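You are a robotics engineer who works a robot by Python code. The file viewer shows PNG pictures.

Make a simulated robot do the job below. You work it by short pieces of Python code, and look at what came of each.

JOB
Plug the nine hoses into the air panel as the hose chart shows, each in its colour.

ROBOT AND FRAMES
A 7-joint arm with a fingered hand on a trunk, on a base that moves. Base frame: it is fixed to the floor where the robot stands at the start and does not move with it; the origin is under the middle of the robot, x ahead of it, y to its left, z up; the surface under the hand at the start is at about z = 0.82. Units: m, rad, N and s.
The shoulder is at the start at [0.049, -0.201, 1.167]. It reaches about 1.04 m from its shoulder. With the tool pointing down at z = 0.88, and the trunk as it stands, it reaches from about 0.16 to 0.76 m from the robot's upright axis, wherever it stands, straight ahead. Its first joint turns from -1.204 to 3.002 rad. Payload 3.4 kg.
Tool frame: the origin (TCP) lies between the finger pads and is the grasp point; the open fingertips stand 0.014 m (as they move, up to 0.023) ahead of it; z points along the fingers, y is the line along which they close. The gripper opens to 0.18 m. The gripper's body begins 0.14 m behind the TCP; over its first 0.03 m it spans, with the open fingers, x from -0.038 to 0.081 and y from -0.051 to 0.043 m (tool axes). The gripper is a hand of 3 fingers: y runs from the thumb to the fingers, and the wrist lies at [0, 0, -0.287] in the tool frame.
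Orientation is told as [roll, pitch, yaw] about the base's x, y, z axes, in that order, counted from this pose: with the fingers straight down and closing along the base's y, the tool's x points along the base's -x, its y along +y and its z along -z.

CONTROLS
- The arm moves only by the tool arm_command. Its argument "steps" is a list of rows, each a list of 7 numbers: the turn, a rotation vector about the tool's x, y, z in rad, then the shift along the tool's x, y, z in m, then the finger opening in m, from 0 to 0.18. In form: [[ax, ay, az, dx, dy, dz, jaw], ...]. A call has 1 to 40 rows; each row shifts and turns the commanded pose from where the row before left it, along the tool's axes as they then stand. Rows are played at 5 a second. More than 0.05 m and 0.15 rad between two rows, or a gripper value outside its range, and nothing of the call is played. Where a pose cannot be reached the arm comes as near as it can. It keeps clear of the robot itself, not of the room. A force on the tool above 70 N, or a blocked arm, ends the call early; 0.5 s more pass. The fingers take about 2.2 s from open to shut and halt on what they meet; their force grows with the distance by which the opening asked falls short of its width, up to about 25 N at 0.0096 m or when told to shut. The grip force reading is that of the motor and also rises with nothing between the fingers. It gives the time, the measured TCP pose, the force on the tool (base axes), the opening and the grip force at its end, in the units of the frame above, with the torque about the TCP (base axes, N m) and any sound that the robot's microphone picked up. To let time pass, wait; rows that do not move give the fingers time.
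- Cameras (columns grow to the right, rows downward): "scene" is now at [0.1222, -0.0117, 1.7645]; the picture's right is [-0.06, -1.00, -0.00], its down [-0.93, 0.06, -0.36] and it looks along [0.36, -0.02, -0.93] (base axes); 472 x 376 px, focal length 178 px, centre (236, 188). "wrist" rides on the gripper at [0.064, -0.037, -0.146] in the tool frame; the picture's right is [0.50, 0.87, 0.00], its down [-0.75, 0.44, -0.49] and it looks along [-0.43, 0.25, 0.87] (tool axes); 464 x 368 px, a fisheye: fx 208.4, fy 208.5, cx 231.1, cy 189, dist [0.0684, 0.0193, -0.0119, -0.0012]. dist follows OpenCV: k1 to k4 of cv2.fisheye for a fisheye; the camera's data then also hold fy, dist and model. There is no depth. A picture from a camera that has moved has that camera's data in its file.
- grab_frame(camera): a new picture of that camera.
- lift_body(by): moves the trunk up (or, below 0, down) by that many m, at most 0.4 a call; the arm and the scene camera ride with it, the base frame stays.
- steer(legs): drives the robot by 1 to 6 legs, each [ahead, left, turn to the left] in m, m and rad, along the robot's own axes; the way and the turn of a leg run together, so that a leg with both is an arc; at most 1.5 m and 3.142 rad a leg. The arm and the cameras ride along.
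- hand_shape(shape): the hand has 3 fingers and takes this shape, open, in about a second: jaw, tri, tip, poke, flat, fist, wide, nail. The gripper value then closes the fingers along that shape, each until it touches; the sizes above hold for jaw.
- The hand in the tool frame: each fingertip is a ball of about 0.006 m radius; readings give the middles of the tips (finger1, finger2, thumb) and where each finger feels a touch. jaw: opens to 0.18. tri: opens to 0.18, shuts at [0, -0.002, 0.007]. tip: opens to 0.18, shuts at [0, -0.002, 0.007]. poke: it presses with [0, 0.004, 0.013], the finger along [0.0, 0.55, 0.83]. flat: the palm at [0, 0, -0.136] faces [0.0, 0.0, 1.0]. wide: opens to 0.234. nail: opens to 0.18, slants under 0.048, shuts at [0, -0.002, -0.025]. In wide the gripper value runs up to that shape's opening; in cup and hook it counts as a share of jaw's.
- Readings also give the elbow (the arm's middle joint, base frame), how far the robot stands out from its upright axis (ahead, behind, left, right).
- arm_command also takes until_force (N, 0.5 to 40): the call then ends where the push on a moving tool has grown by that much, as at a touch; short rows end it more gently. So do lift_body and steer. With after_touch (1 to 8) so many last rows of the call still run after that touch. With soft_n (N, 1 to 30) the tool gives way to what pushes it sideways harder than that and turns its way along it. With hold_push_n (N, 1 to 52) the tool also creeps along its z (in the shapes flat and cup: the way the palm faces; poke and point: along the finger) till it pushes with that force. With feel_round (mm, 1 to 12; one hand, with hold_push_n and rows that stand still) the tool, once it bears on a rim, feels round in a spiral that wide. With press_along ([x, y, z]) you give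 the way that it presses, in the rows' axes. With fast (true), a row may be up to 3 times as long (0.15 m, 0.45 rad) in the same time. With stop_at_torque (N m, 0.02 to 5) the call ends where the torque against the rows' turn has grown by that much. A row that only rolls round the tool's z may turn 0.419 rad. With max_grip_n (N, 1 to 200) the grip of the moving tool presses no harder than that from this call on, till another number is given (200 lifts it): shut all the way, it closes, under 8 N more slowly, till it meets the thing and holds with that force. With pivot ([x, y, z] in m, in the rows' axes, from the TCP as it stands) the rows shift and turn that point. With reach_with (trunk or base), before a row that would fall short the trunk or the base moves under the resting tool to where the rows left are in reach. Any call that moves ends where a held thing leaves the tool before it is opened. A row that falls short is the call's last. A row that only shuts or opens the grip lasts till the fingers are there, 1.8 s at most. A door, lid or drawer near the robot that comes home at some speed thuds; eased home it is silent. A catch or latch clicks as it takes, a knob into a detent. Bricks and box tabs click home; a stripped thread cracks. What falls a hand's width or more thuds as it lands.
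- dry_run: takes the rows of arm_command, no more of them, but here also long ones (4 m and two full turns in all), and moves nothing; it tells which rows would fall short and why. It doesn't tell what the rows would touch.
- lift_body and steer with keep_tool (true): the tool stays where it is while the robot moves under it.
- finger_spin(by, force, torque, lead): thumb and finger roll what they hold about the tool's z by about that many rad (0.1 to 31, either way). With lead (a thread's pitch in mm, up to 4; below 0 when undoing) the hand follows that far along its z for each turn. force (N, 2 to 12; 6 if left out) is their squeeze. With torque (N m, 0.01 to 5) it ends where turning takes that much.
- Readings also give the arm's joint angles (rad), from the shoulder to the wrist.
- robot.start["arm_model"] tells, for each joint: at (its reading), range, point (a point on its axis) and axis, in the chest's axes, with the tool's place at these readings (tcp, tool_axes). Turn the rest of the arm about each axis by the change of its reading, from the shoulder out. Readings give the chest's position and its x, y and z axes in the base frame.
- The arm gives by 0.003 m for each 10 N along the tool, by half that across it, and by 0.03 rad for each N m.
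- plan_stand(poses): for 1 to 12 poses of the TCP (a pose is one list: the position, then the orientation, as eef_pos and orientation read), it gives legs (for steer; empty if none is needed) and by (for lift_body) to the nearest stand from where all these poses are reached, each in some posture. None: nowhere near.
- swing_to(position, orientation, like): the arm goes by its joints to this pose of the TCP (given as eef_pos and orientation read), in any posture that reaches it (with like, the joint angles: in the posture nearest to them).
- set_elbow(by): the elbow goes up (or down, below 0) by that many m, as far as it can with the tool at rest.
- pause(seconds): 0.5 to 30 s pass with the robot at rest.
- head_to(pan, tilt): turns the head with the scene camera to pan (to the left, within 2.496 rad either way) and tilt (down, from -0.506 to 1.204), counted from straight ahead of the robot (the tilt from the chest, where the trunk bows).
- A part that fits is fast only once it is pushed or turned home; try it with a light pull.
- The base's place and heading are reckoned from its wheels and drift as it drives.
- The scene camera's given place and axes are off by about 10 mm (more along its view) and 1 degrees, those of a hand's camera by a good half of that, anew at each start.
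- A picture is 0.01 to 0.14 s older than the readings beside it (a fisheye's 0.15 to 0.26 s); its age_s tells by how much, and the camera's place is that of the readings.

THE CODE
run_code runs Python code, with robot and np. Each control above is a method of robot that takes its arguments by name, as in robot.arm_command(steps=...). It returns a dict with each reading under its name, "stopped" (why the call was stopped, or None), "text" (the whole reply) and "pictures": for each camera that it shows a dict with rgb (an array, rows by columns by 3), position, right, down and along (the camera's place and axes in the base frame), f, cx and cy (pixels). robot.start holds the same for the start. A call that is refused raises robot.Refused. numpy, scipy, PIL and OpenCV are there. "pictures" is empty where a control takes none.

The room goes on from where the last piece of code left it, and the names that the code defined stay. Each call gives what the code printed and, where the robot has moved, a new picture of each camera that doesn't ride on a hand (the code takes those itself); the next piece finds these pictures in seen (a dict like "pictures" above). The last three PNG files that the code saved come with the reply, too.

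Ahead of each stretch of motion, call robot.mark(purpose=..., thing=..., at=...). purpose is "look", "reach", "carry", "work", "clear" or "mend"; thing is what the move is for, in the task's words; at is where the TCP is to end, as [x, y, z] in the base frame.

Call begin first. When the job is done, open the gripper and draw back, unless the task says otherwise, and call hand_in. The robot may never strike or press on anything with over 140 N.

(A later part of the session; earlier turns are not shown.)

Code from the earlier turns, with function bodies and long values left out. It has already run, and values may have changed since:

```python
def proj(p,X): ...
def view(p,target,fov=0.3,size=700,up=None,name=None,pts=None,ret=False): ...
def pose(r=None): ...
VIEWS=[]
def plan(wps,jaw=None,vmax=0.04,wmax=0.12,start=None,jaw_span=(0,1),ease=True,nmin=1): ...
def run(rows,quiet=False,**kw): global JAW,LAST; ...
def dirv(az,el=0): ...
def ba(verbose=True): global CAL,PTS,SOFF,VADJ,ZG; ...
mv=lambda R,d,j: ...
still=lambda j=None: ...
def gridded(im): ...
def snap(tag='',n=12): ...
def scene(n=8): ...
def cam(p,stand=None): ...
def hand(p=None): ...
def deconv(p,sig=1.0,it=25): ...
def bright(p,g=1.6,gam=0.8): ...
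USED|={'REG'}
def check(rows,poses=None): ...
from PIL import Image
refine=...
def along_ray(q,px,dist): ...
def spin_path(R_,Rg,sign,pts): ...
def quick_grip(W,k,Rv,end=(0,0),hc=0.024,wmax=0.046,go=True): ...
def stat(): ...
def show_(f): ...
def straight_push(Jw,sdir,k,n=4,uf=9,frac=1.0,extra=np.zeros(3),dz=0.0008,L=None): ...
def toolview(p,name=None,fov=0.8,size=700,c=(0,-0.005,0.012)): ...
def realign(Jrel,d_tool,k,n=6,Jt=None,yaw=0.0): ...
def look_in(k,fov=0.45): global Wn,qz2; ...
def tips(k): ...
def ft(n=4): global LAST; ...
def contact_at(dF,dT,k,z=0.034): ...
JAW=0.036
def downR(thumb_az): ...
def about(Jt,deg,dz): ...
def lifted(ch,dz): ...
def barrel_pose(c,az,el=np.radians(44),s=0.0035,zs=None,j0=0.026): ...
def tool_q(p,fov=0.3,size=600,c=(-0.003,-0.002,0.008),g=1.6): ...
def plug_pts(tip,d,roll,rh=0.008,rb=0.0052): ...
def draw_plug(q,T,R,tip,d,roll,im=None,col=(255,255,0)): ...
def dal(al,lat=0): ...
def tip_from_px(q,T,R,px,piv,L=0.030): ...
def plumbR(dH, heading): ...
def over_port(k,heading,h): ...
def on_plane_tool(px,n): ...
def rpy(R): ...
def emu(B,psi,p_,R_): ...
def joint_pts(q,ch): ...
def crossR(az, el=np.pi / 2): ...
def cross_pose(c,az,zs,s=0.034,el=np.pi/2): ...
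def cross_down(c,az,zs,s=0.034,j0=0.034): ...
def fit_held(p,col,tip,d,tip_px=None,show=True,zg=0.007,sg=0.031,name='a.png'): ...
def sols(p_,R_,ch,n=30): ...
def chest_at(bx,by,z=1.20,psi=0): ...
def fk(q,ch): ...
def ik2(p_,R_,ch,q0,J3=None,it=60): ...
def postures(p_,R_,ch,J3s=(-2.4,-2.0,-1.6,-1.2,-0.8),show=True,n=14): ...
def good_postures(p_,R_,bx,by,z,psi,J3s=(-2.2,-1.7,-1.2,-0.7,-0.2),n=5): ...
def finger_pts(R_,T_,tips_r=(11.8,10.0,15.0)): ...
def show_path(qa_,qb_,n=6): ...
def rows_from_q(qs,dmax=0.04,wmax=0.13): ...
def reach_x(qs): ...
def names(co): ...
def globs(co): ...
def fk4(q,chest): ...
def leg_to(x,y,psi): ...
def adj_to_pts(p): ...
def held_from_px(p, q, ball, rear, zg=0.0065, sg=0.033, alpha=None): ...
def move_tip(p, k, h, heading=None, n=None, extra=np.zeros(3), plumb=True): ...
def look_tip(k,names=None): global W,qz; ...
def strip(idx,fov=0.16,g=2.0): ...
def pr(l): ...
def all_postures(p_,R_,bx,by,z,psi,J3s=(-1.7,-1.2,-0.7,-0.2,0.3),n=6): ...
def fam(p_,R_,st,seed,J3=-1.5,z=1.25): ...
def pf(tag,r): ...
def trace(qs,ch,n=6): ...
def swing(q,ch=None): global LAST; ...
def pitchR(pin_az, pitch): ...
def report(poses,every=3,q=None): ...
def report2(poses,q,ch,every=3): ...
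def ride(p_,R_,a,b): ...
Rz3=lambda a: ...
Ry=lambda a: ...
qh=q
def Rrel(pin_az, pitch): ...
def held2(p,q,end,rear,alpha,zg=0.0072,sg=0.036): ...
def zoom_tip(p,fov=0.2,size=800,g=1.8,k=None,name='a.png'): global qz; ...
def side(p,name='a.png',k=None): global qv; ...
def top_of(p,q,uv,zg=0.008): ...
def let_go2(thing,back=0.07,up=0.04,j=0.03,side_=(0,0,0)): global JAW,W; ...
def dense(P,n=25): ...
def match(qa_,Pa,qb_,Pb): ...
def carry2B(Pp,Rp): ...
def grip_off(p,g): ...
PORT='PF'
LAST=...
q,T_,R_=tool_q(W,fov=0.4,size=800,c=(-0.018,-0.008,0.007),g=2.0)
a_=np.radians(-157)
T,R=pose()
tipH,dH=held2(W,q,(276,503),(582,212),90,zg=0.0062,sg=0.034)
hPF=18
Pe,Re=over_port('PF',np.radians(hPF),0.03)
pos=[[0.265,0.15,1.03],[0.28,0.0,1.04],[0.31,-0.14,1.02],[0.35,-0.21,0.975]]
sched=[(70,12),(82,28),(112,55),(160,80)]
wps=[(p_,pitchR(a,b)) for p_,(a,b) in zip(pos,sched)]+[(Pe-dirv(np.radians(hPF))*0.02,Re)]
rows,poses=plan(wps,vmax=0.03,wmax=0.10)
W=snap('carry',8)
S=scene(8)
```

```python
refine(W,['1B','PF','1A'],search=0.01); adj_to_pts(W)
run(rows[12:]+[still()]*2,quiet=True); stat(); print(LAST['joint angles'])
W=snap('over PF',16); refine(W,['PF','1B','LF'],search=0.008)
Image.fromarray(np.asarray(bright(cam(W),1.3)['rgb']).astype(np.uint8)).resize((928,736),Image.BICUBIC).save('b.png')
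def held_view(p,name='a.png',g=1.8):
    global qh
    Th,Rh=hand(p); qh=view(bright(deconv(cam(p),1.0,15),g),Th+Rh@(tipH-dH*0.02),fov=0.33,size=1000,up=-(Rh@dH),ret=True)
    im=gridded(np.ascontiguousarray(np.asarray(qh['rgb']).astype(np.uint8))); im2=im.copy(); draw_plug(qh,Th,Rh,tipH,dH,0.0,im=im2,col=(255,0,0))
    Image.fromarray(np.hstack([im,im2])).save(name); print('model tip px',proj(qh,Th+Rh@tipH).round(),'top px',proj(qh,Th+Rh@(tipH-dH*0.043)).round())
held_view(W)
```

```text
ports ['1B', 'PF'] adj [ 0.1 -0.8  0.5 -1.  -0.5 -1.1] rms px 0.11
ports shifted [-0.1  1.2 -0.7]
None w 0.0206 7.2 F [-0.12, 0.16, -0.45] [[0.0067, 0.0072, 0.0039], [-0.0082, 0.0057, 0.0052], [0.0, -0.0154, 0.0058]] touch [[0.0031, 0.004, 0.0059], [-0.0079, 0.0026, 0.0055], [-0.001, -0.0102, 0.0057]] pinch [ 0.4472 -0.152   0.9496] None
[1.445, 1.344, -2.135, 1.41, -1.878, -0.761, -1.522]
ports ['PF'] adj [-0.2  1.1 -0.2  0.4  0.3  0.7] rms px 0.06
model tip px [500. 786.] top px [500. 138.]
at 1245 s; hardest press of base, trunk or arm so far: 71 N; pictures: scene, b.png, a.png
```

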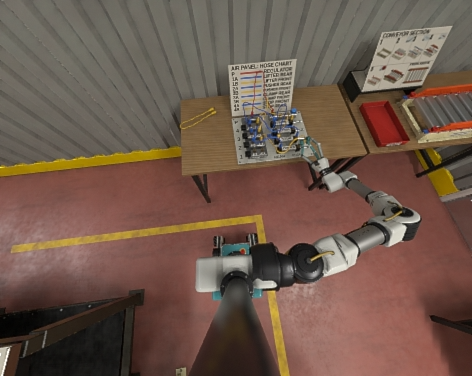

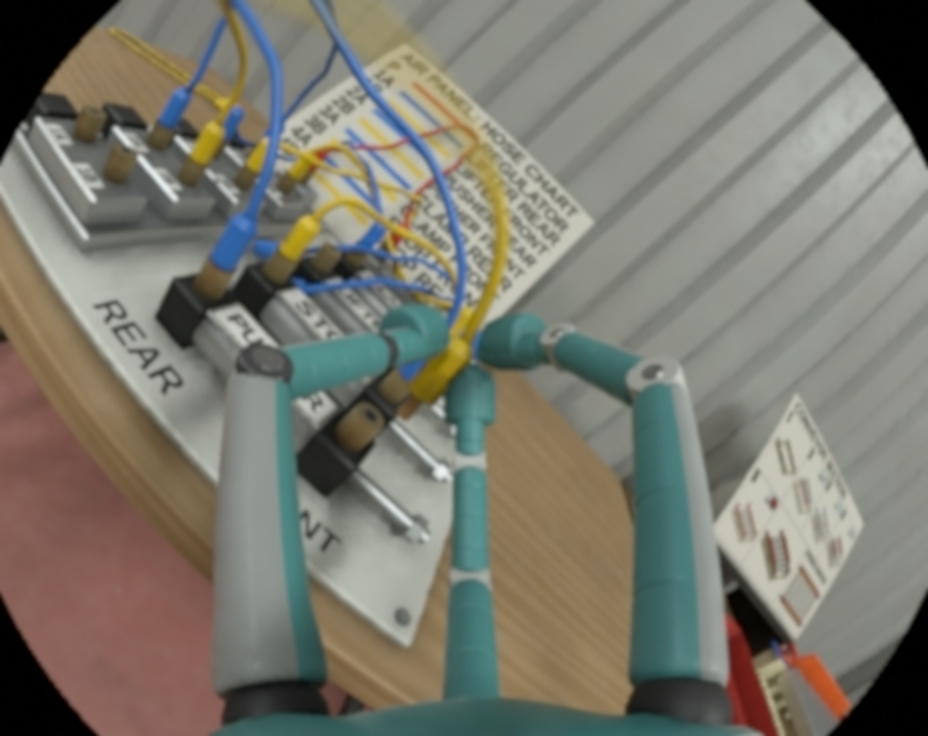

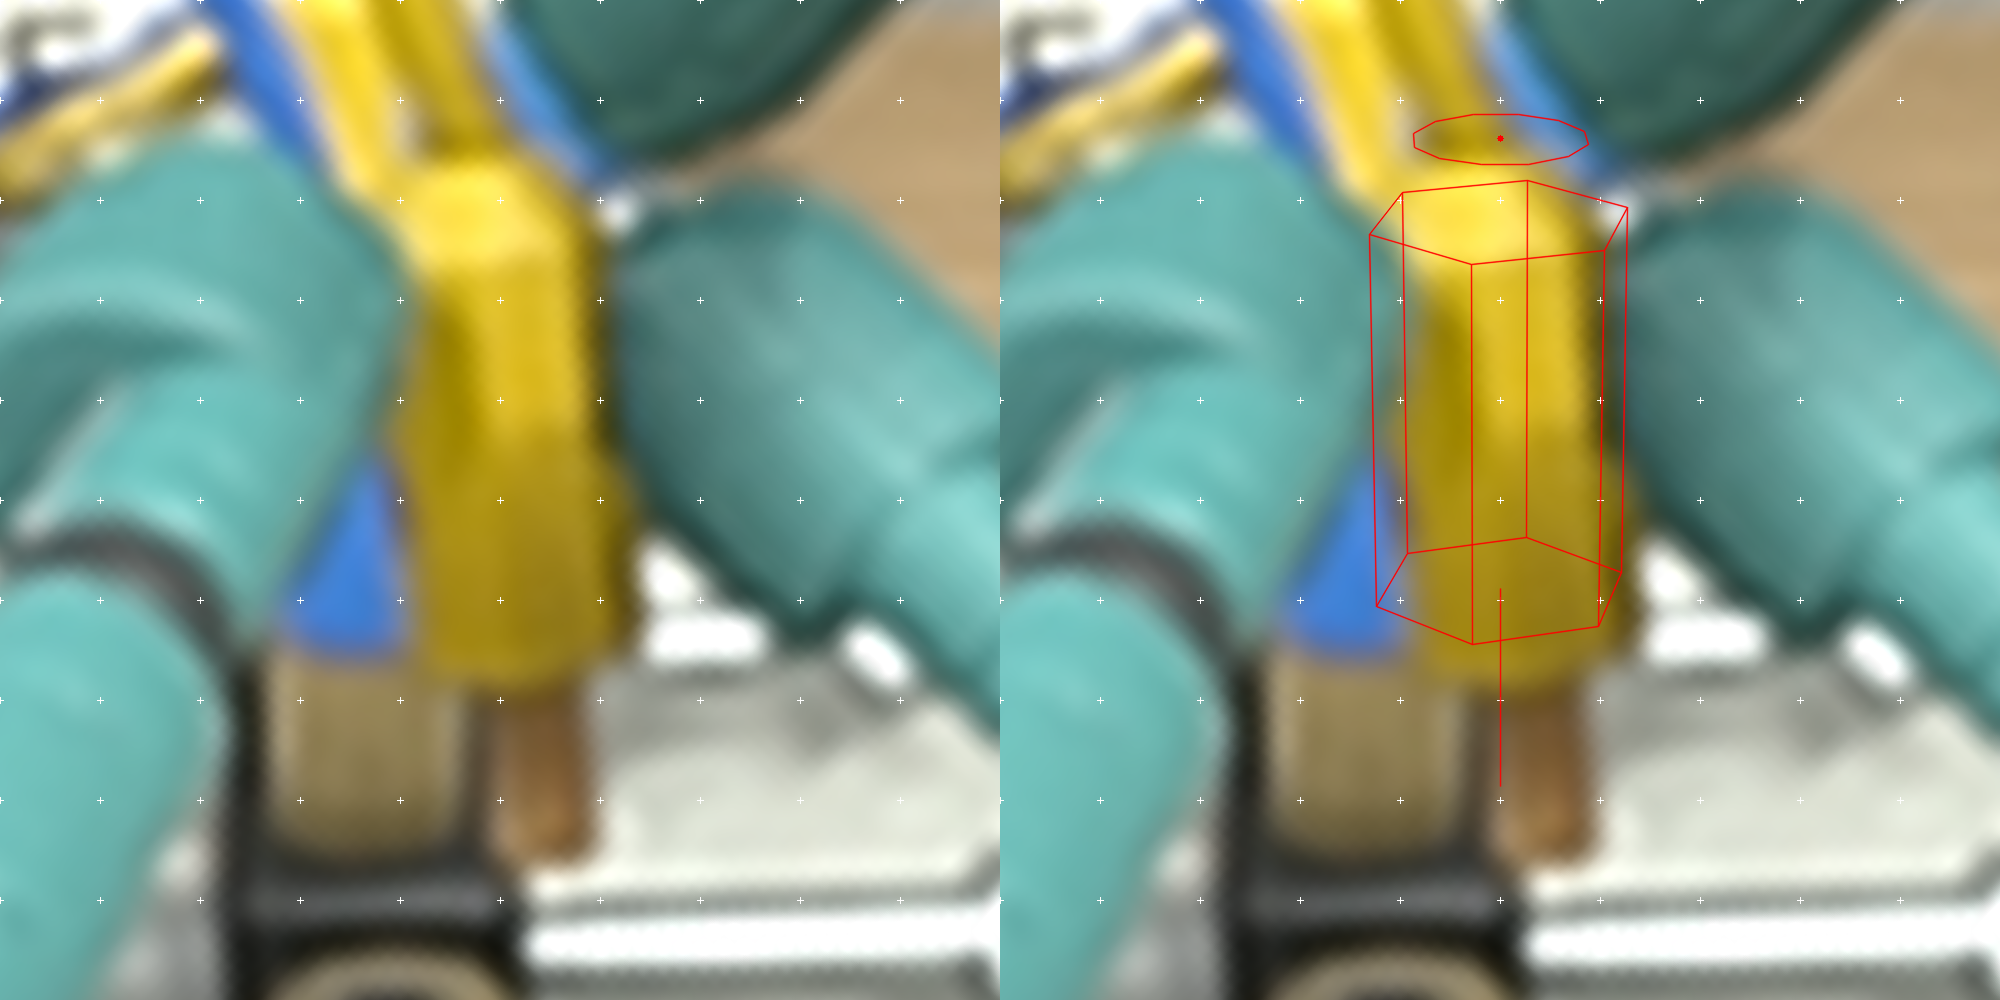

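```python
for al in (92,96,100,104): print(al,end=' '); held2(W,qh,(545,853),(478,165),al,zg=0.0058,sg=0.035)
```

```text
92 tip [-41.1 -11.1   4.6] az -171.2 len 46.2 tip-port [-20.1 -11.1  25.8] dir [-0.005 -0.095 -0.995]
96 tip [-39.4 -11.5   2.1] az -170.1 len 44.6 tip-port [-22.7 -11.   27.3] dir [-0.078 -0.097 -0.992]
100 tip [-37.7 -12.   -0.3] az -168.9 len 43.3 tip-port [-25.2 -11.   28.8] dir [-0.15  -0.099 -0.984]
104 tip [-36.1 -12.5  -2.7] az -167.7 len 42.3 tip-port [-27.8 -10.9  30.3] dir [-0.221 -0.101 -0.97 ]
at 1245 s; hardest press of base, trunk or arm so far: 71 N; pictures: none, as the robot has not moved
```

```python
tipH,dH=held2(W,qh,(545,853),(478,165),98.5,zg=0.0058,sg=0.035)
rows,Tn,Rn=move_tip(W,'PF',0.003,heading=np.radians(hPF))
if check(rows): run(rows+[still()]*2,quiet=True); stat()
W=snap('over PF',12); refine(W,['PF','1B'],search=0.005); Th,Rh=hand(W); print(((Th+Rh@tipH-PTS[PORT])*1000).round(1)); side(W)
```

```text
tip [-38.4 -11.8   0.6] az -169.3 len 43.8 tip-port [-24.3 -11.   28.2] dir [-0.123 -0.099 -0.988]
8 every row is in reach
None w 0.0202 6.9 F [0.03, -0.12, -0.2] [[0.0067, 0.0072, 0.0039], [-0.0082, 0.0057, 0.0052], [-0.0001, -0.016, 0.0054]] touch [[0.0029, 0.004, 0.0059], [-0.007, 0.002, 0.0055], [-0.0014, -0.0117, 0.006]] pinch [ 0.4675 -0.1454  0.923 ] None
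ports ['PF'] adj [-0.2  1.7 -0.4  0.3  0.4  0.7] rms px 0.07
[0.5 0.6 2.3]
hole px [450. 662.] per mm [[0.3, -4.5], [-11.1, -0.1], [0.0, -10.3]]
at 1249 s; hardest press of base, trunk or arm so far: 71 N; pictures: scene, a.png
```

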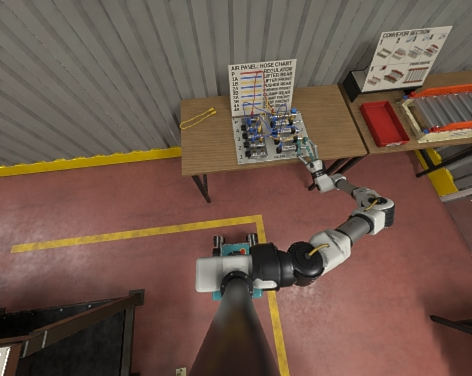

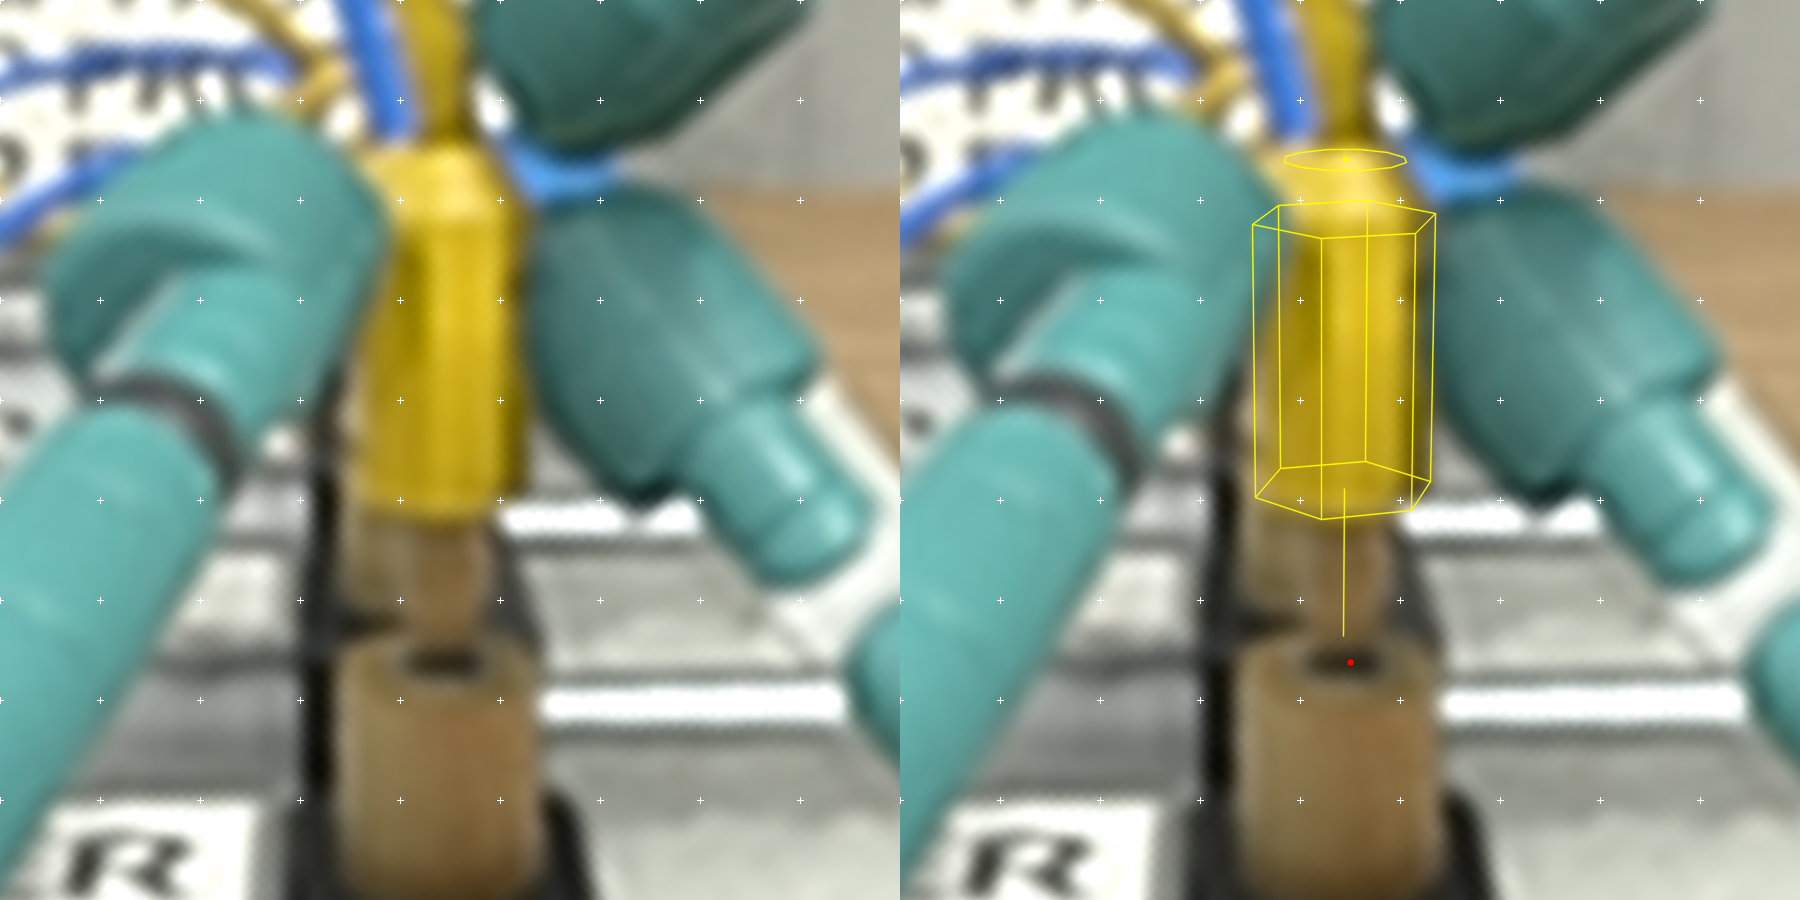

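```python
T,R=pose()
run([mv(R,[-0.0003,0,-0.0015],JAW)]+[mv(R,[0,0,-0.0015],JAW)]*6+[still()]*2,quiet=True,until_force=2.5); stat()
W=snap('at PF',12); W['adj']=VIEWS[-2].get('adj'); Th,Rh=hand(W); print(((Th+Rh@tipH-PTS[PORT])*1000).round(1)); side(W)
```

```text
stopped in row 7: the force on the tool changed by as much as was asked; the commanded pose now lies on the row's line, as far along as the tool got w 0.0203 9.1 F [0.0, 0.3, 0.9] [[0.0054, 0.0082, 0.0043], [-0.0082, 0.0057, 0.0052], [0.0, -0.015, 0.006]] touch [[0.0032, 0.0035, 0.0061], [-0.0073, 0.0015, 0.0045], [-0.0013, -0.0118, 0.0059]] pinch [ 0.4686 -0.145   0.9174] None
[ 0.   1.3 -4.4]
hole px [450. 667.] per mm [[0.3, -4.2], [-11.3, -0.1], [0.0, -10.5]]
at 1250 s; hardest press of base, trunk or arm so far: 71 N; pictures: scene, a.png
```

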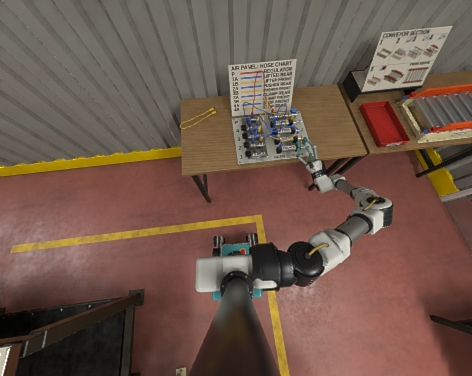

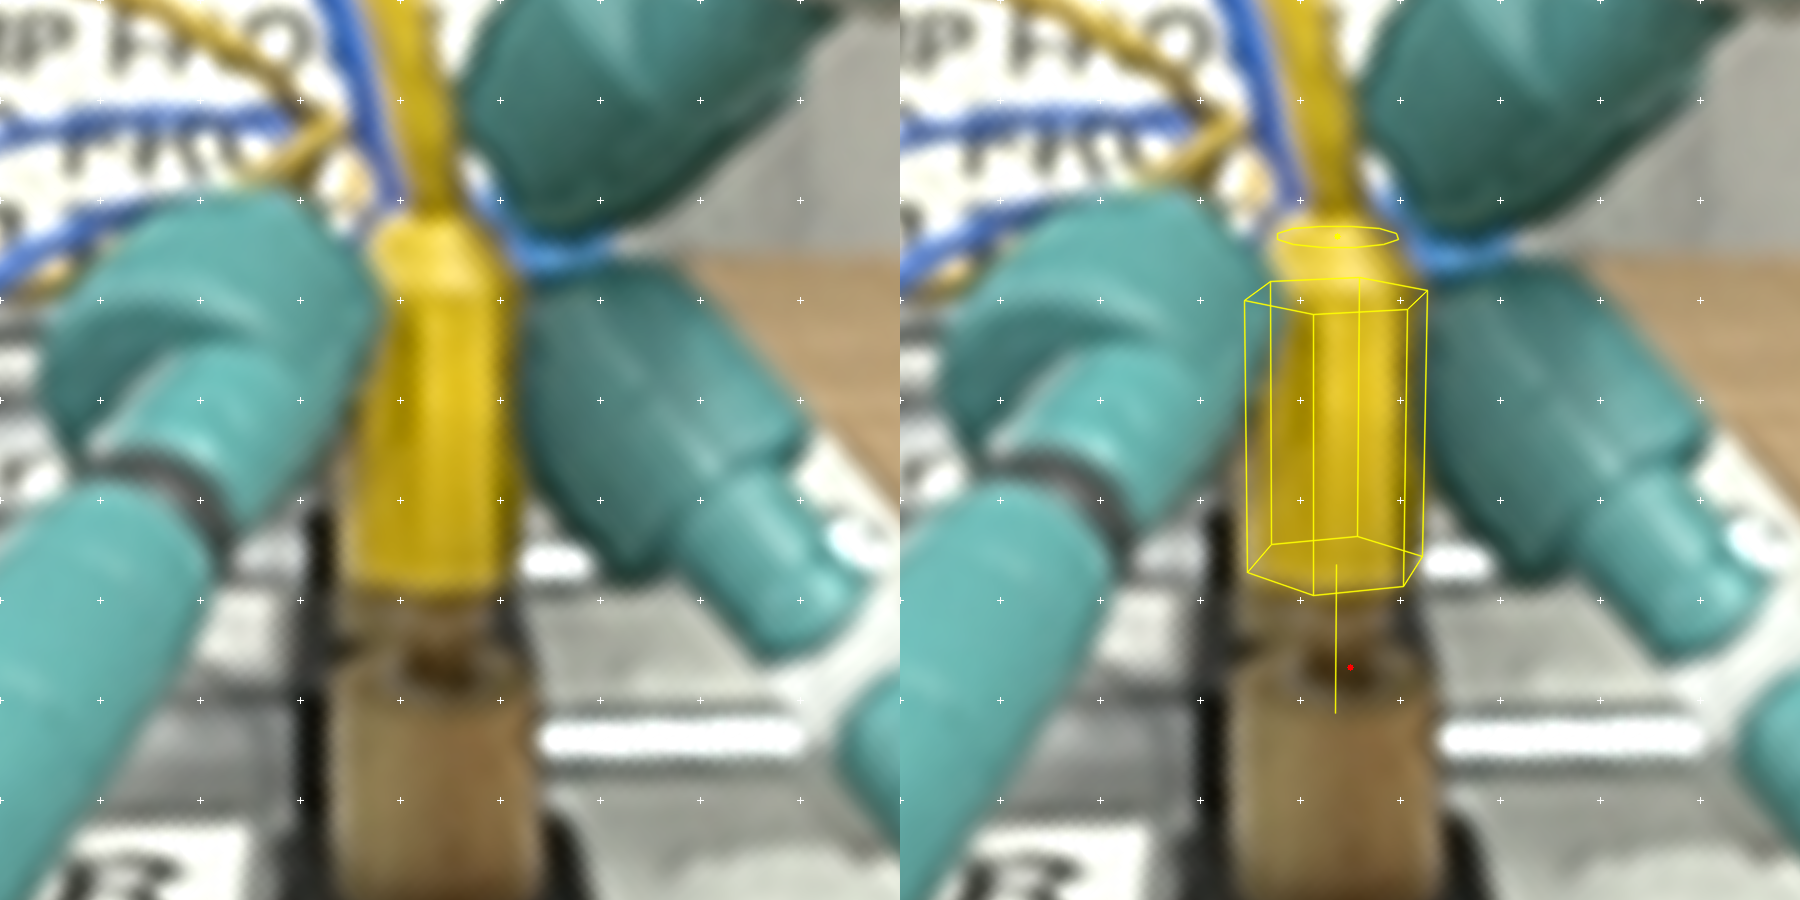

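```python
robot.mark(purpose='work',thing='push yellow plug home in PUSHER FRONT',at=[0.458,-0.147,0.903])
T,R=pose()
run([mv(R,[0,-0.0003,-0.0017],0.007)]*3+[mv(R,[0,0,-0.0017],0.007)]*6+[still(0.007)]*3,quiet=True,max_grip_n=14); stat(); print(LAST['wrist_torque'])
W=snap('at PF',12); W['adj']=VIEWS[-2].get('adj'); side(W)
```

```text
None w 0.0194 13.8 F [-2.12, 1.56, 12.59] [[0.0073, 0.0071, 0.0048], [-0.0049, 0.0049, 0.0039], [0.0002, -0.0161, 0.006]] touch [[0.0051, 0.0033, 0.0057], [-0.0036, 0.002, 0.0043], [-0.0009, -0.0125, 0.006]] pinch [ 0.4666 -0.1453  0.9092] None
[0.14, -0.05, 0.0]
hole px [450. 673.] per mm [[0.3, -3.7], [-11.4, -0.1], [0.0, -10.9]]
at 1253 s; hardest press of base, trunk or arm so far: 71 N; pictures: scene, a.png
```

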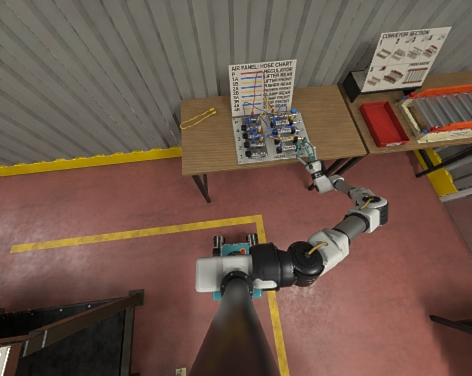

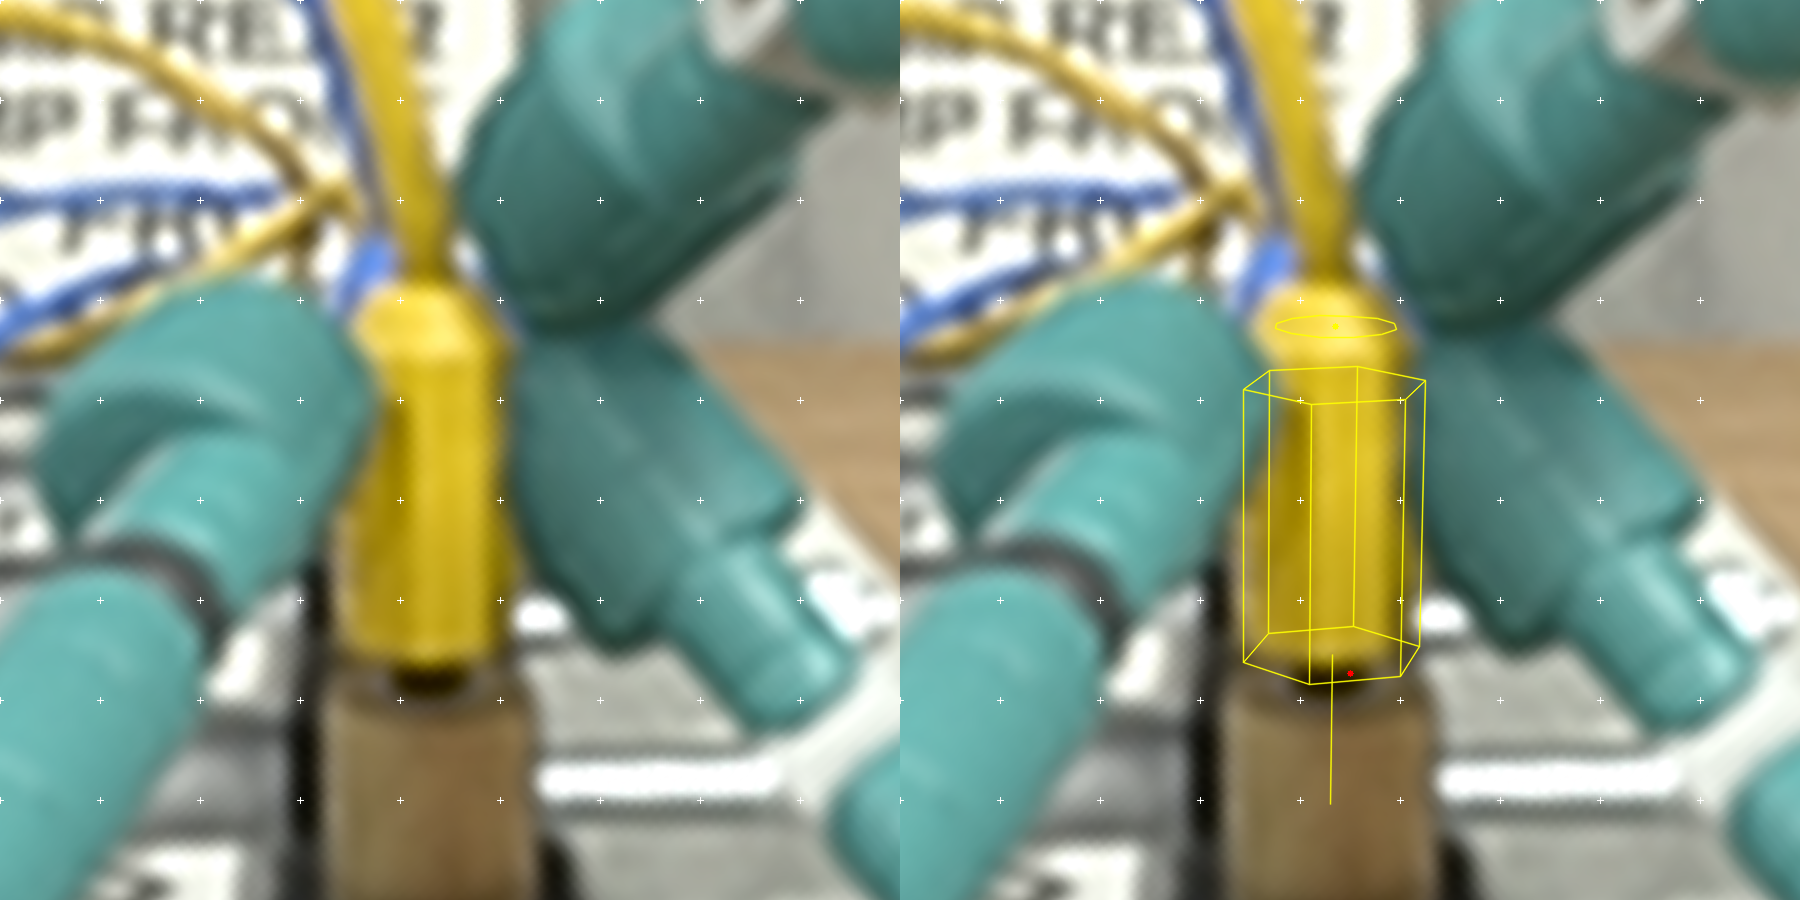

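```python
T,R=pose()
run([mv(R,[-0.0005,0,-0.0016],0.006)]*2+[mv(R,[0,0,-0.0016],0.006)]*2+[still(0.006)]*3,quiet=True,max_grip_n=19); stat(); print(LAST['wrist_torque'])
W=snap('at PF',12); W['adj']=VIEWS[-2].get('adj'); side(W)
```

```text
None w 0.0198 18.7 F [-1.8, 1.95, 14.26] [[0.0043, 0.0066, 0.0041], [-0.0033, 0.0053, 0.0042], [0.0002, -0.0161, 0.006]] touch [[0.0028, 0.0038, 0.0052], [-0.0029, 0.002, 0.0033], [0.0, -0.0125, 0.0056]] pinch [ 0.4662 -0.1441  0.9056] snap
[0.18, -0.02, 0.02]
hole px [450. 675.] per mm [[0.3, -3.4], [-11.5, -0.1], [0.0, -11.0]]
at 1255 s; hardest press of base, trunk or arm so far: 71 N; pictures: scene, a.png
```

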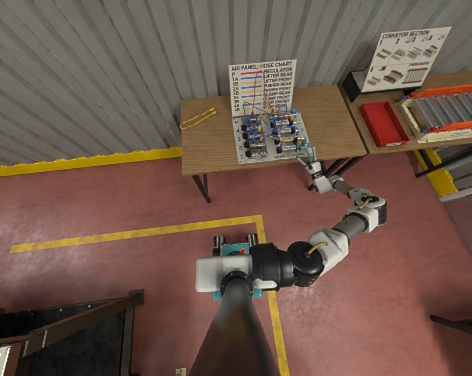

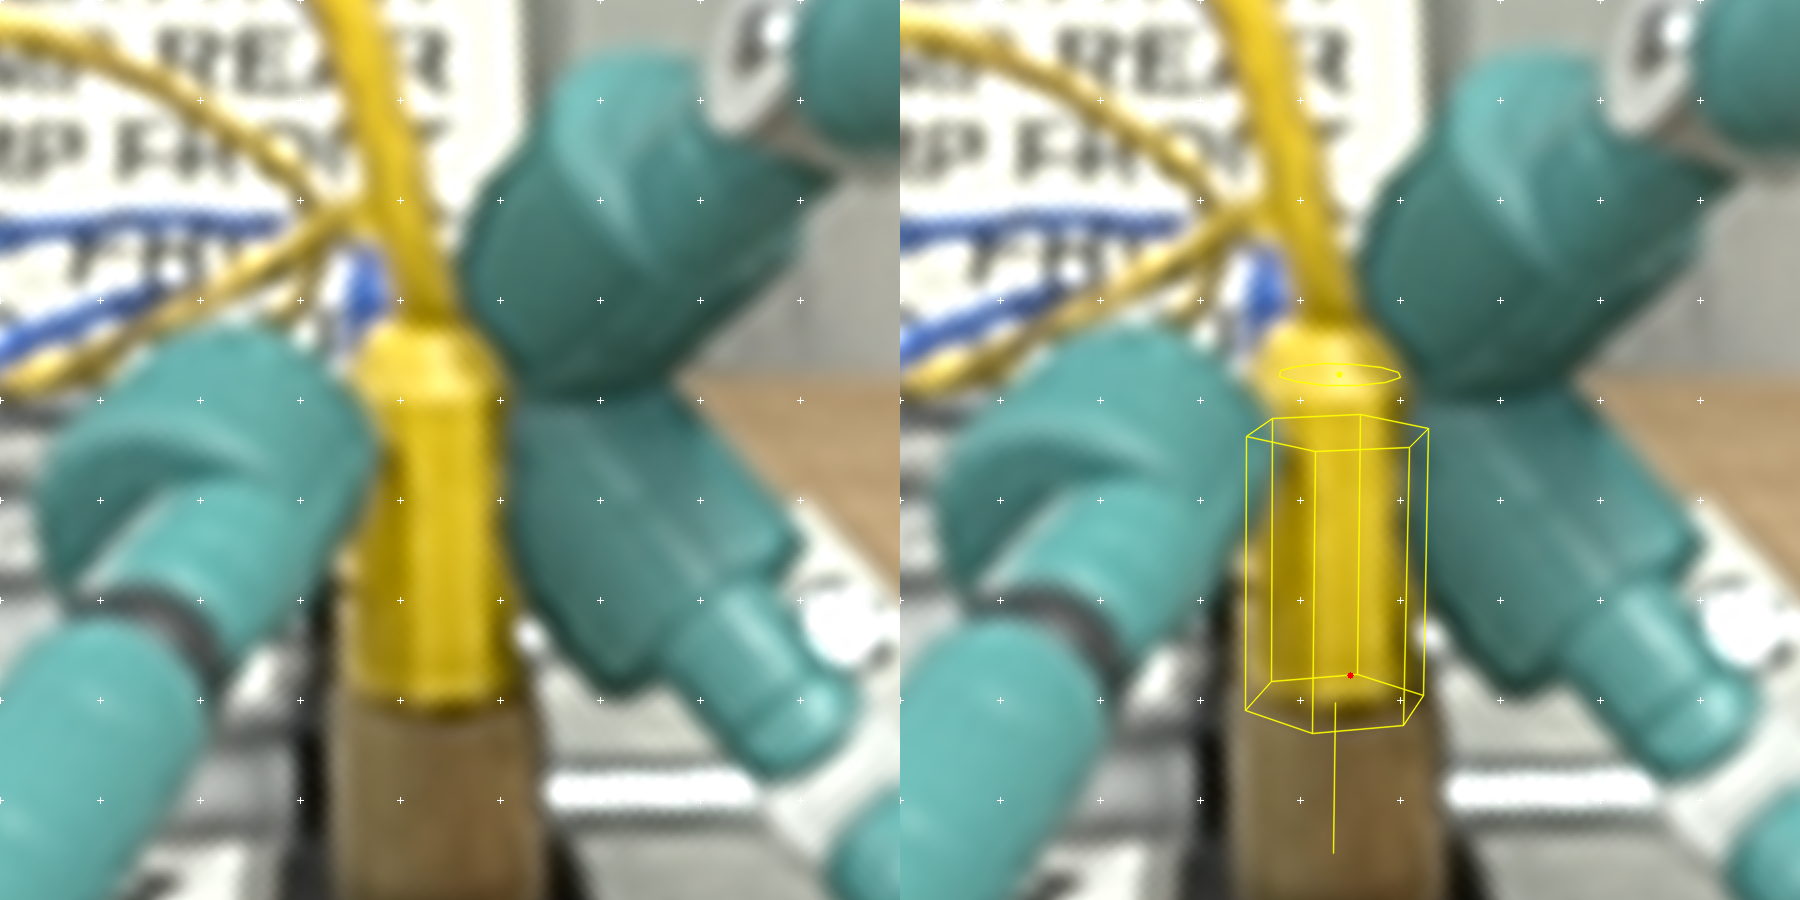

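```python
USED.add('PF')
Image.fromarray(np.asarray(bright(cam(W),1.3)['rgb']).astype(np.uint8)).resize((1160,920),Image.BICUBIC).save('a.png')
S=scene(16); view(deconv(cam(S),0.8,8),[0.40,-0.08,0.95],fov=0.5,size=900,name='b.png')
```

```text
at 1255 s; hardest press of base, trunk or arm so far: 71 N; pictures: a.png, b.png
```

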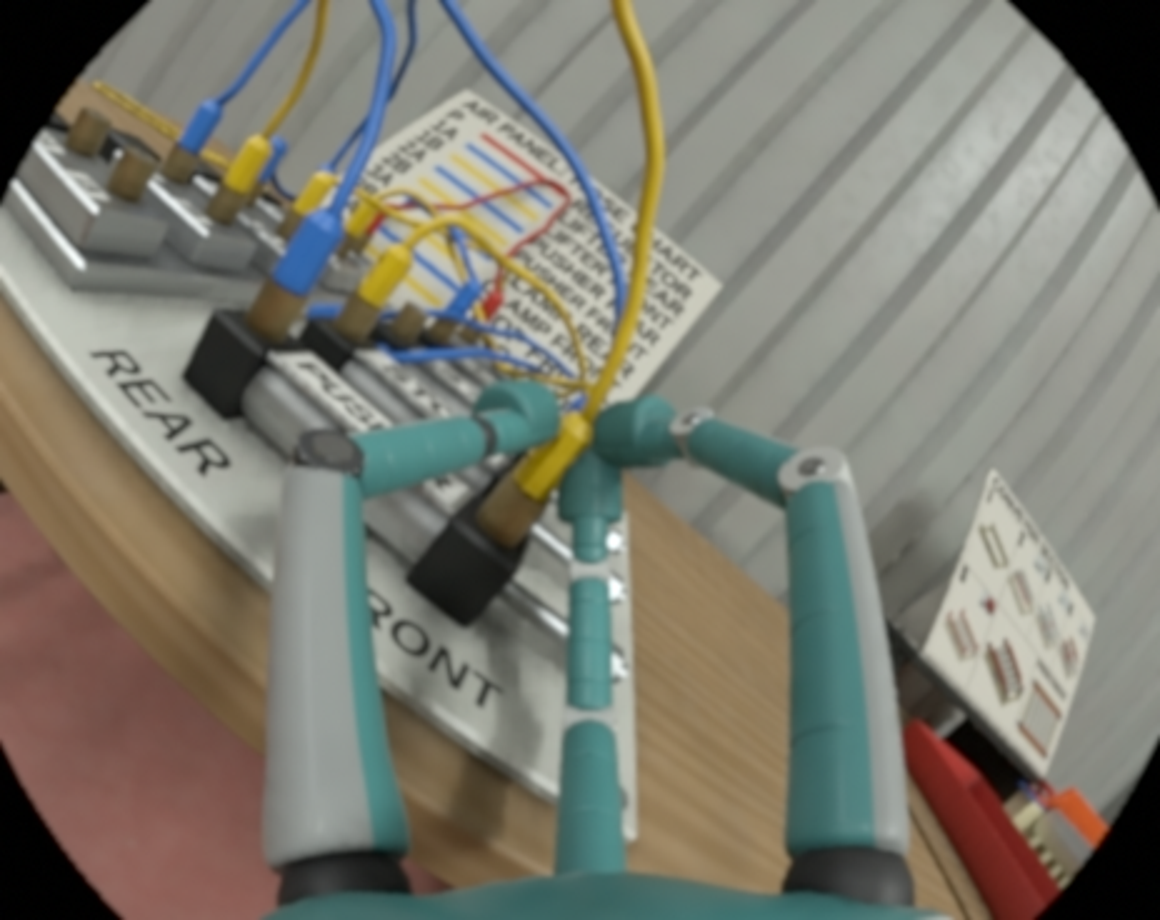

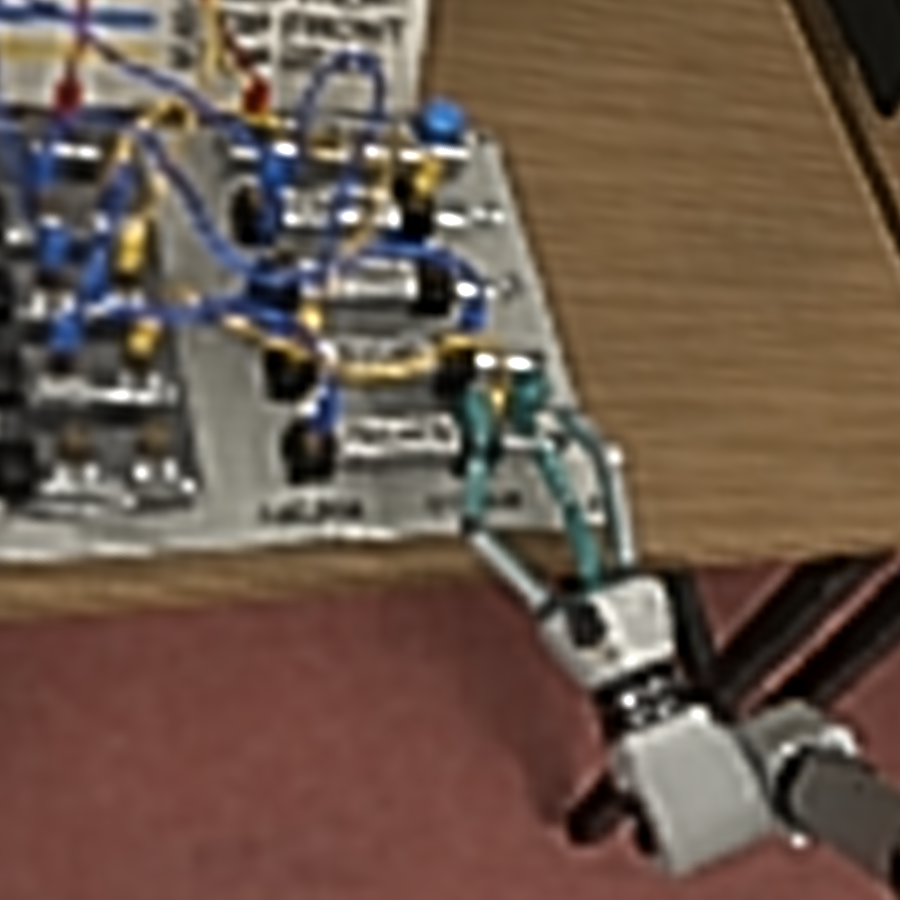

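```python
import inspect
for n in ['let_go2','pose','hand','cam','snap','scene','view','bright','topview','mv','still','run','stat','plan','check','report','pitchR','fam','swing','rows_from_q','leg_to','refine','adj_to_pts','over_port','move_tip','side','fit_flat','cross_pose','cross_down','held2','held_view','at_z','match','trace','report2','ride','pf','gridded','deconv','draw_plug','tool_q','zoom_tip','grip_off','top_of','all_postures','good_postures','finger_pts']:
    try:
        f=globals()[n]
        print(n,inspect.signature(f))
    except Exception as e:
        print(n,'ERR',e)
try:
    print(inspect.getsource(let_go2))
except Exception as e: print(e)
print(LAST['text'][:1500])
```

```text
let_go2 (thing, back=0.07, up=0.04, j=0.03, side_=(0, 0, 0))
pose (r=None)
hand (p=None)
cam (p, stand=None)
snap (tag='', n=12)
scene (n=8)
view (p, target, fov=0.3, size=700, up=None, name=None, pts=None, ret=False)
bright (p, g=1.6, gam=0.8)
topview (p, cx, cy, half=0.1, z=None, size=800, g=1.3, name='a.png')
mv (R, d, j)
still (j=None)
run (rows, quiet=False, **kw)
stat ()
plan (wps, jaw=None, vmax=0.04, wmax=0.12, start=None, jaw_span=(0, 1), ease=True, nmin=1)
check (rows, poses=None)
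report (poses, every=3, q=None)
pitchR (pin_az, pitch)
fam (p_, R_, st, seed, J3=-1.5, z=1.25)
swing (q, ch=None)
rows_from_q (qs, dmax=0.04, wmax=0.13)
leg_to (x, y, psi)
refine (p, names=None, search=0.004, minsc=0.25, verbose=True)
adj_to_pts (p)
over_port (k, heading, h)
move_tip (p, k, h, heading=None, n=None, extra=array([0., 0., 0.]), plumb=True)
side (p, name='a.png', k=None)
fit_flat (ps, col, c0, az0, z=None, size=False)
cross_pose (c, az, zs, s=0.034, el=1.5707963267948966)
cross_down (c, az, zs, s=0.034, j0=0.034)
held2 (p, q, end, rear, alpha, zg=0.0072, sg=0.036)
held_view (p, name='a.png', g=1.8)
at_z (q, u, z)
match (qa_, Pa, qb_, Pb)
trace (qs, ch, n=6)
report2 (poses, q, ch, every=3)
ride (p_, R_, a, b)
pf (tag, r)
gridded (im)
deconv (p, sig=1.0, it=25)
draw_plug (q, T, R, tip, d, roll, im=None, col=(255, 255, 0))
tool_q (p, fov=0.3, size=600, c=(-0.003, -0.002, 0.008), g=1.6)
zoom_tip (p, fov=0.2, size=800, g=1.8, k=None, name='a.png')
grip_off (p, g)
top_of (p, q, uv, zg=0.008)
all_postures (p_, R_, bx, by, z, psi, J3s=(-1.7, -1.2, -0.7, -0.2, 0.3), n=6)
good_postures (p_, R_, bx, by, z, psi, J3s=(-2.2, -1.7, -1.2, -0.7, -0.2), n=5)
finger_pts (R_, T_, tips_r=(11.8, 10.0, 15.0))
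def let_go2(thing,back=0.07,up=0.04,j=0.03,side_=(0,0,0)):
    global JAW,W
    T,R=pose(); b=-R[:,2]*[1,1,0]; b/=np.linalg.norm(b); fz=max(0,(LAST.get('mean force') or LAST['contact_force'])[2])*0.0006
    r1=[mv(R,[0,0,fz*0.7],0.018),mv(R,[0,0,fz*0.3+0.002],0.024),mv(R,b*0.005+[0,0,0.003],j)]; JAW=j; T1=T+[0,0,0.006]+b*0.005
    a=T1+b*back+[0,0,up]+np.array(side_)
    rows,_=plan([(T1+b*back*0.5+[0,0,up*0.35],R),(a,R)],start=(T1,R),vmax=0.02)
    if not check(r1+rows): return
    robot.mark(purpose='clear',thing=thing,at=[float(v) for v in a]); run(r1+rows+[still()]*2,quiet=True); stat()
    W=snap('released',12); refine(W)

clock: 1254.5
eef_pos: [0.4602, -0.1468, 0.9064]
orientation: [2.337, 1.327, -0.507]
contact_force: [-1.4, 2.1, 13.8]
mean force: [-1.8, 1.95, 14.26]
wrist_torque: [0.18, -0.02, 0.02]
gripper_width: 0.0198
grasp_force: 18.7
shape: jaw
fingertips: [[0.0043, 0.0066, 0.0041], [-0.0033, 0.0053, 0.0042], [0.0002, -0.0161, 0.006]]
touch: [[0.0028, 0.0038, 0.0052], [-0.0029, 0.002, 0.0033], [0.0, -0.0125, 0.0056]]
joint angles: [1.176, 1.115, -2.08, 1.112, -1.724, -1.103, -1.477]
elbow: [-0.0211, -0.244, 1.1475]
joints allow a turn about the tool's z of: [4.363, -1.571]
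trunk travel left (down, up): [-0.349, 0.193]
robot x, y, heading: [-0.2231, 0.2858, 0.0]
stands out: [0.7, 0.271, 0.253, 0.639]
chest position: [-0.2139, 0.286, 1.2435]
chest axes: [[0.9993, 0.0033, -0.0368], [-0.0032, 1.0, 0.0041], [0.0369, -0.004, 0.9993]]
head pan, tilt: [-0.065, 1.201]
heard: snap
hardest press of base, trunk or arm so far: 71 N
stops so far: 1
at 1255 s; hardest press of base, trunk or arm so far: 71 N; pictures: none, as the robot has not moved
```

```python
let_go2('yellow hose plug in PUSHER FRONT',back=0.10,up=0.04,j=0.028)
from PIL import Image
Image.fromarray(bright(W)['rgb'] if isinstance(bright(W),dict) else bright(W)).resize((1160,920)).save('a.png')
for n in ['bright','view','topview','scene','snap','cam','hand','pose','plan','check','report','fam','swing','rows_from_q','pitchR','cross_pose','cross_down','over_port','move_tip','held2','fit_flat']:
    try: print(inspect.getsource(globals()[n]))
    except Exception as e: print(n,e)
```

```text
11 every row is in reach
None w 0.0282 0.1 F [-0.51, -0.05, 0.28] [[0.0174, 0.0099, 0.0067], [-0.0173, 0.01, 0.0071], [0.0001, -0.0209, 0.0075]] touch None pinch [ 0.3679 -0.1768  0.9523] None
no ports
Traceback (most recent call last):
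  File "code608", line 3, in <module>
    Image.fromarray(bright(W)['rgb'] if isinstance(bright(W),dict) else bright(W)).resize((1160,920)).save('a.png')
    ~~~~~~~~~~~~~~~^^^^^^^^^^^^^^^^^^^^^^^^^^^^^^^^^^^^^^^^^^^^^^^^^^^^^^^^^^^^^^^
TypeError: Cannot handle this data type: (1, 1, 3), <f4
at 1257 s; hardest press of base, trunk or arm so far: 71 N; pictures: scene
```

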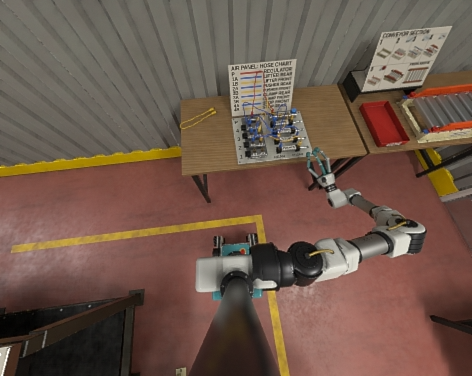

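```python
S=scene(16)
view(bright(cam(S)),[0.6,0.1,0.87],fov=0.7,size=1000,name='a.png')
Image.fromarray(np.clip(bright(W)['rgb'],0,255).astype(np.uint8)).resize((1160,920),Image.BICUBIC).save('b.png')
```

```text
at 1257 s; hardest press of base, trunk or arm so far: 71 N; pictures: a.png, b.png
```

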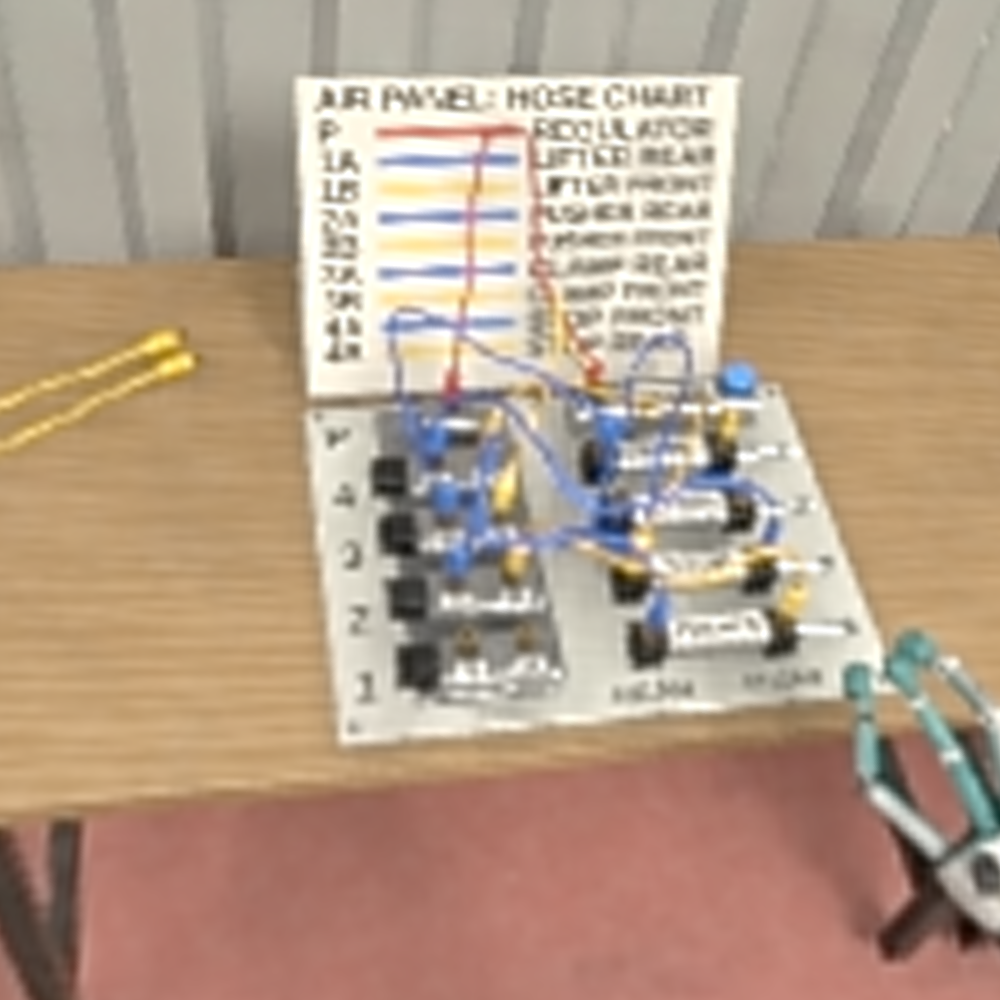

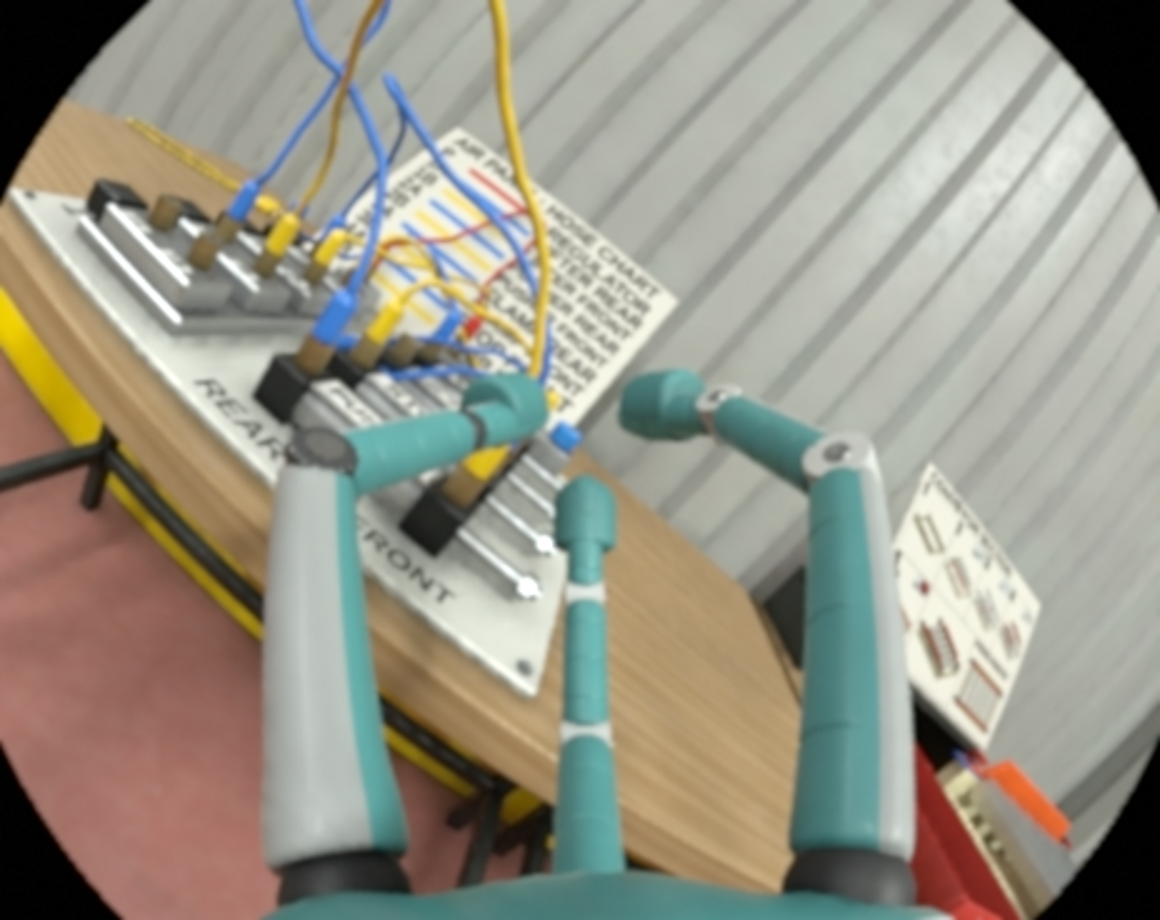

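```python
W=snap('released2',24)
q=view(bright(cam(W),1.4),[0.56,-0.01,0.90],fov=0.9,size=1100,up=[0,0,1],name='a.png',ret=True,pts=[(np.array(PTS[k]),0.002) for k in ['LR','LF','1A','1B']])
q2=view(bright(cam(W),1.4),[0.53,-0.01,1.0],fov=1.6,size=1100,up=[0,0,1],name='b.png',ret=True)
print(q['position'])
```

```text
[ 0.19185953 -0.17858606  0.98747105]
at 1257 s; hardest press of base, trunk or arm so far: 71 N; pictures: a.png, b.png
```

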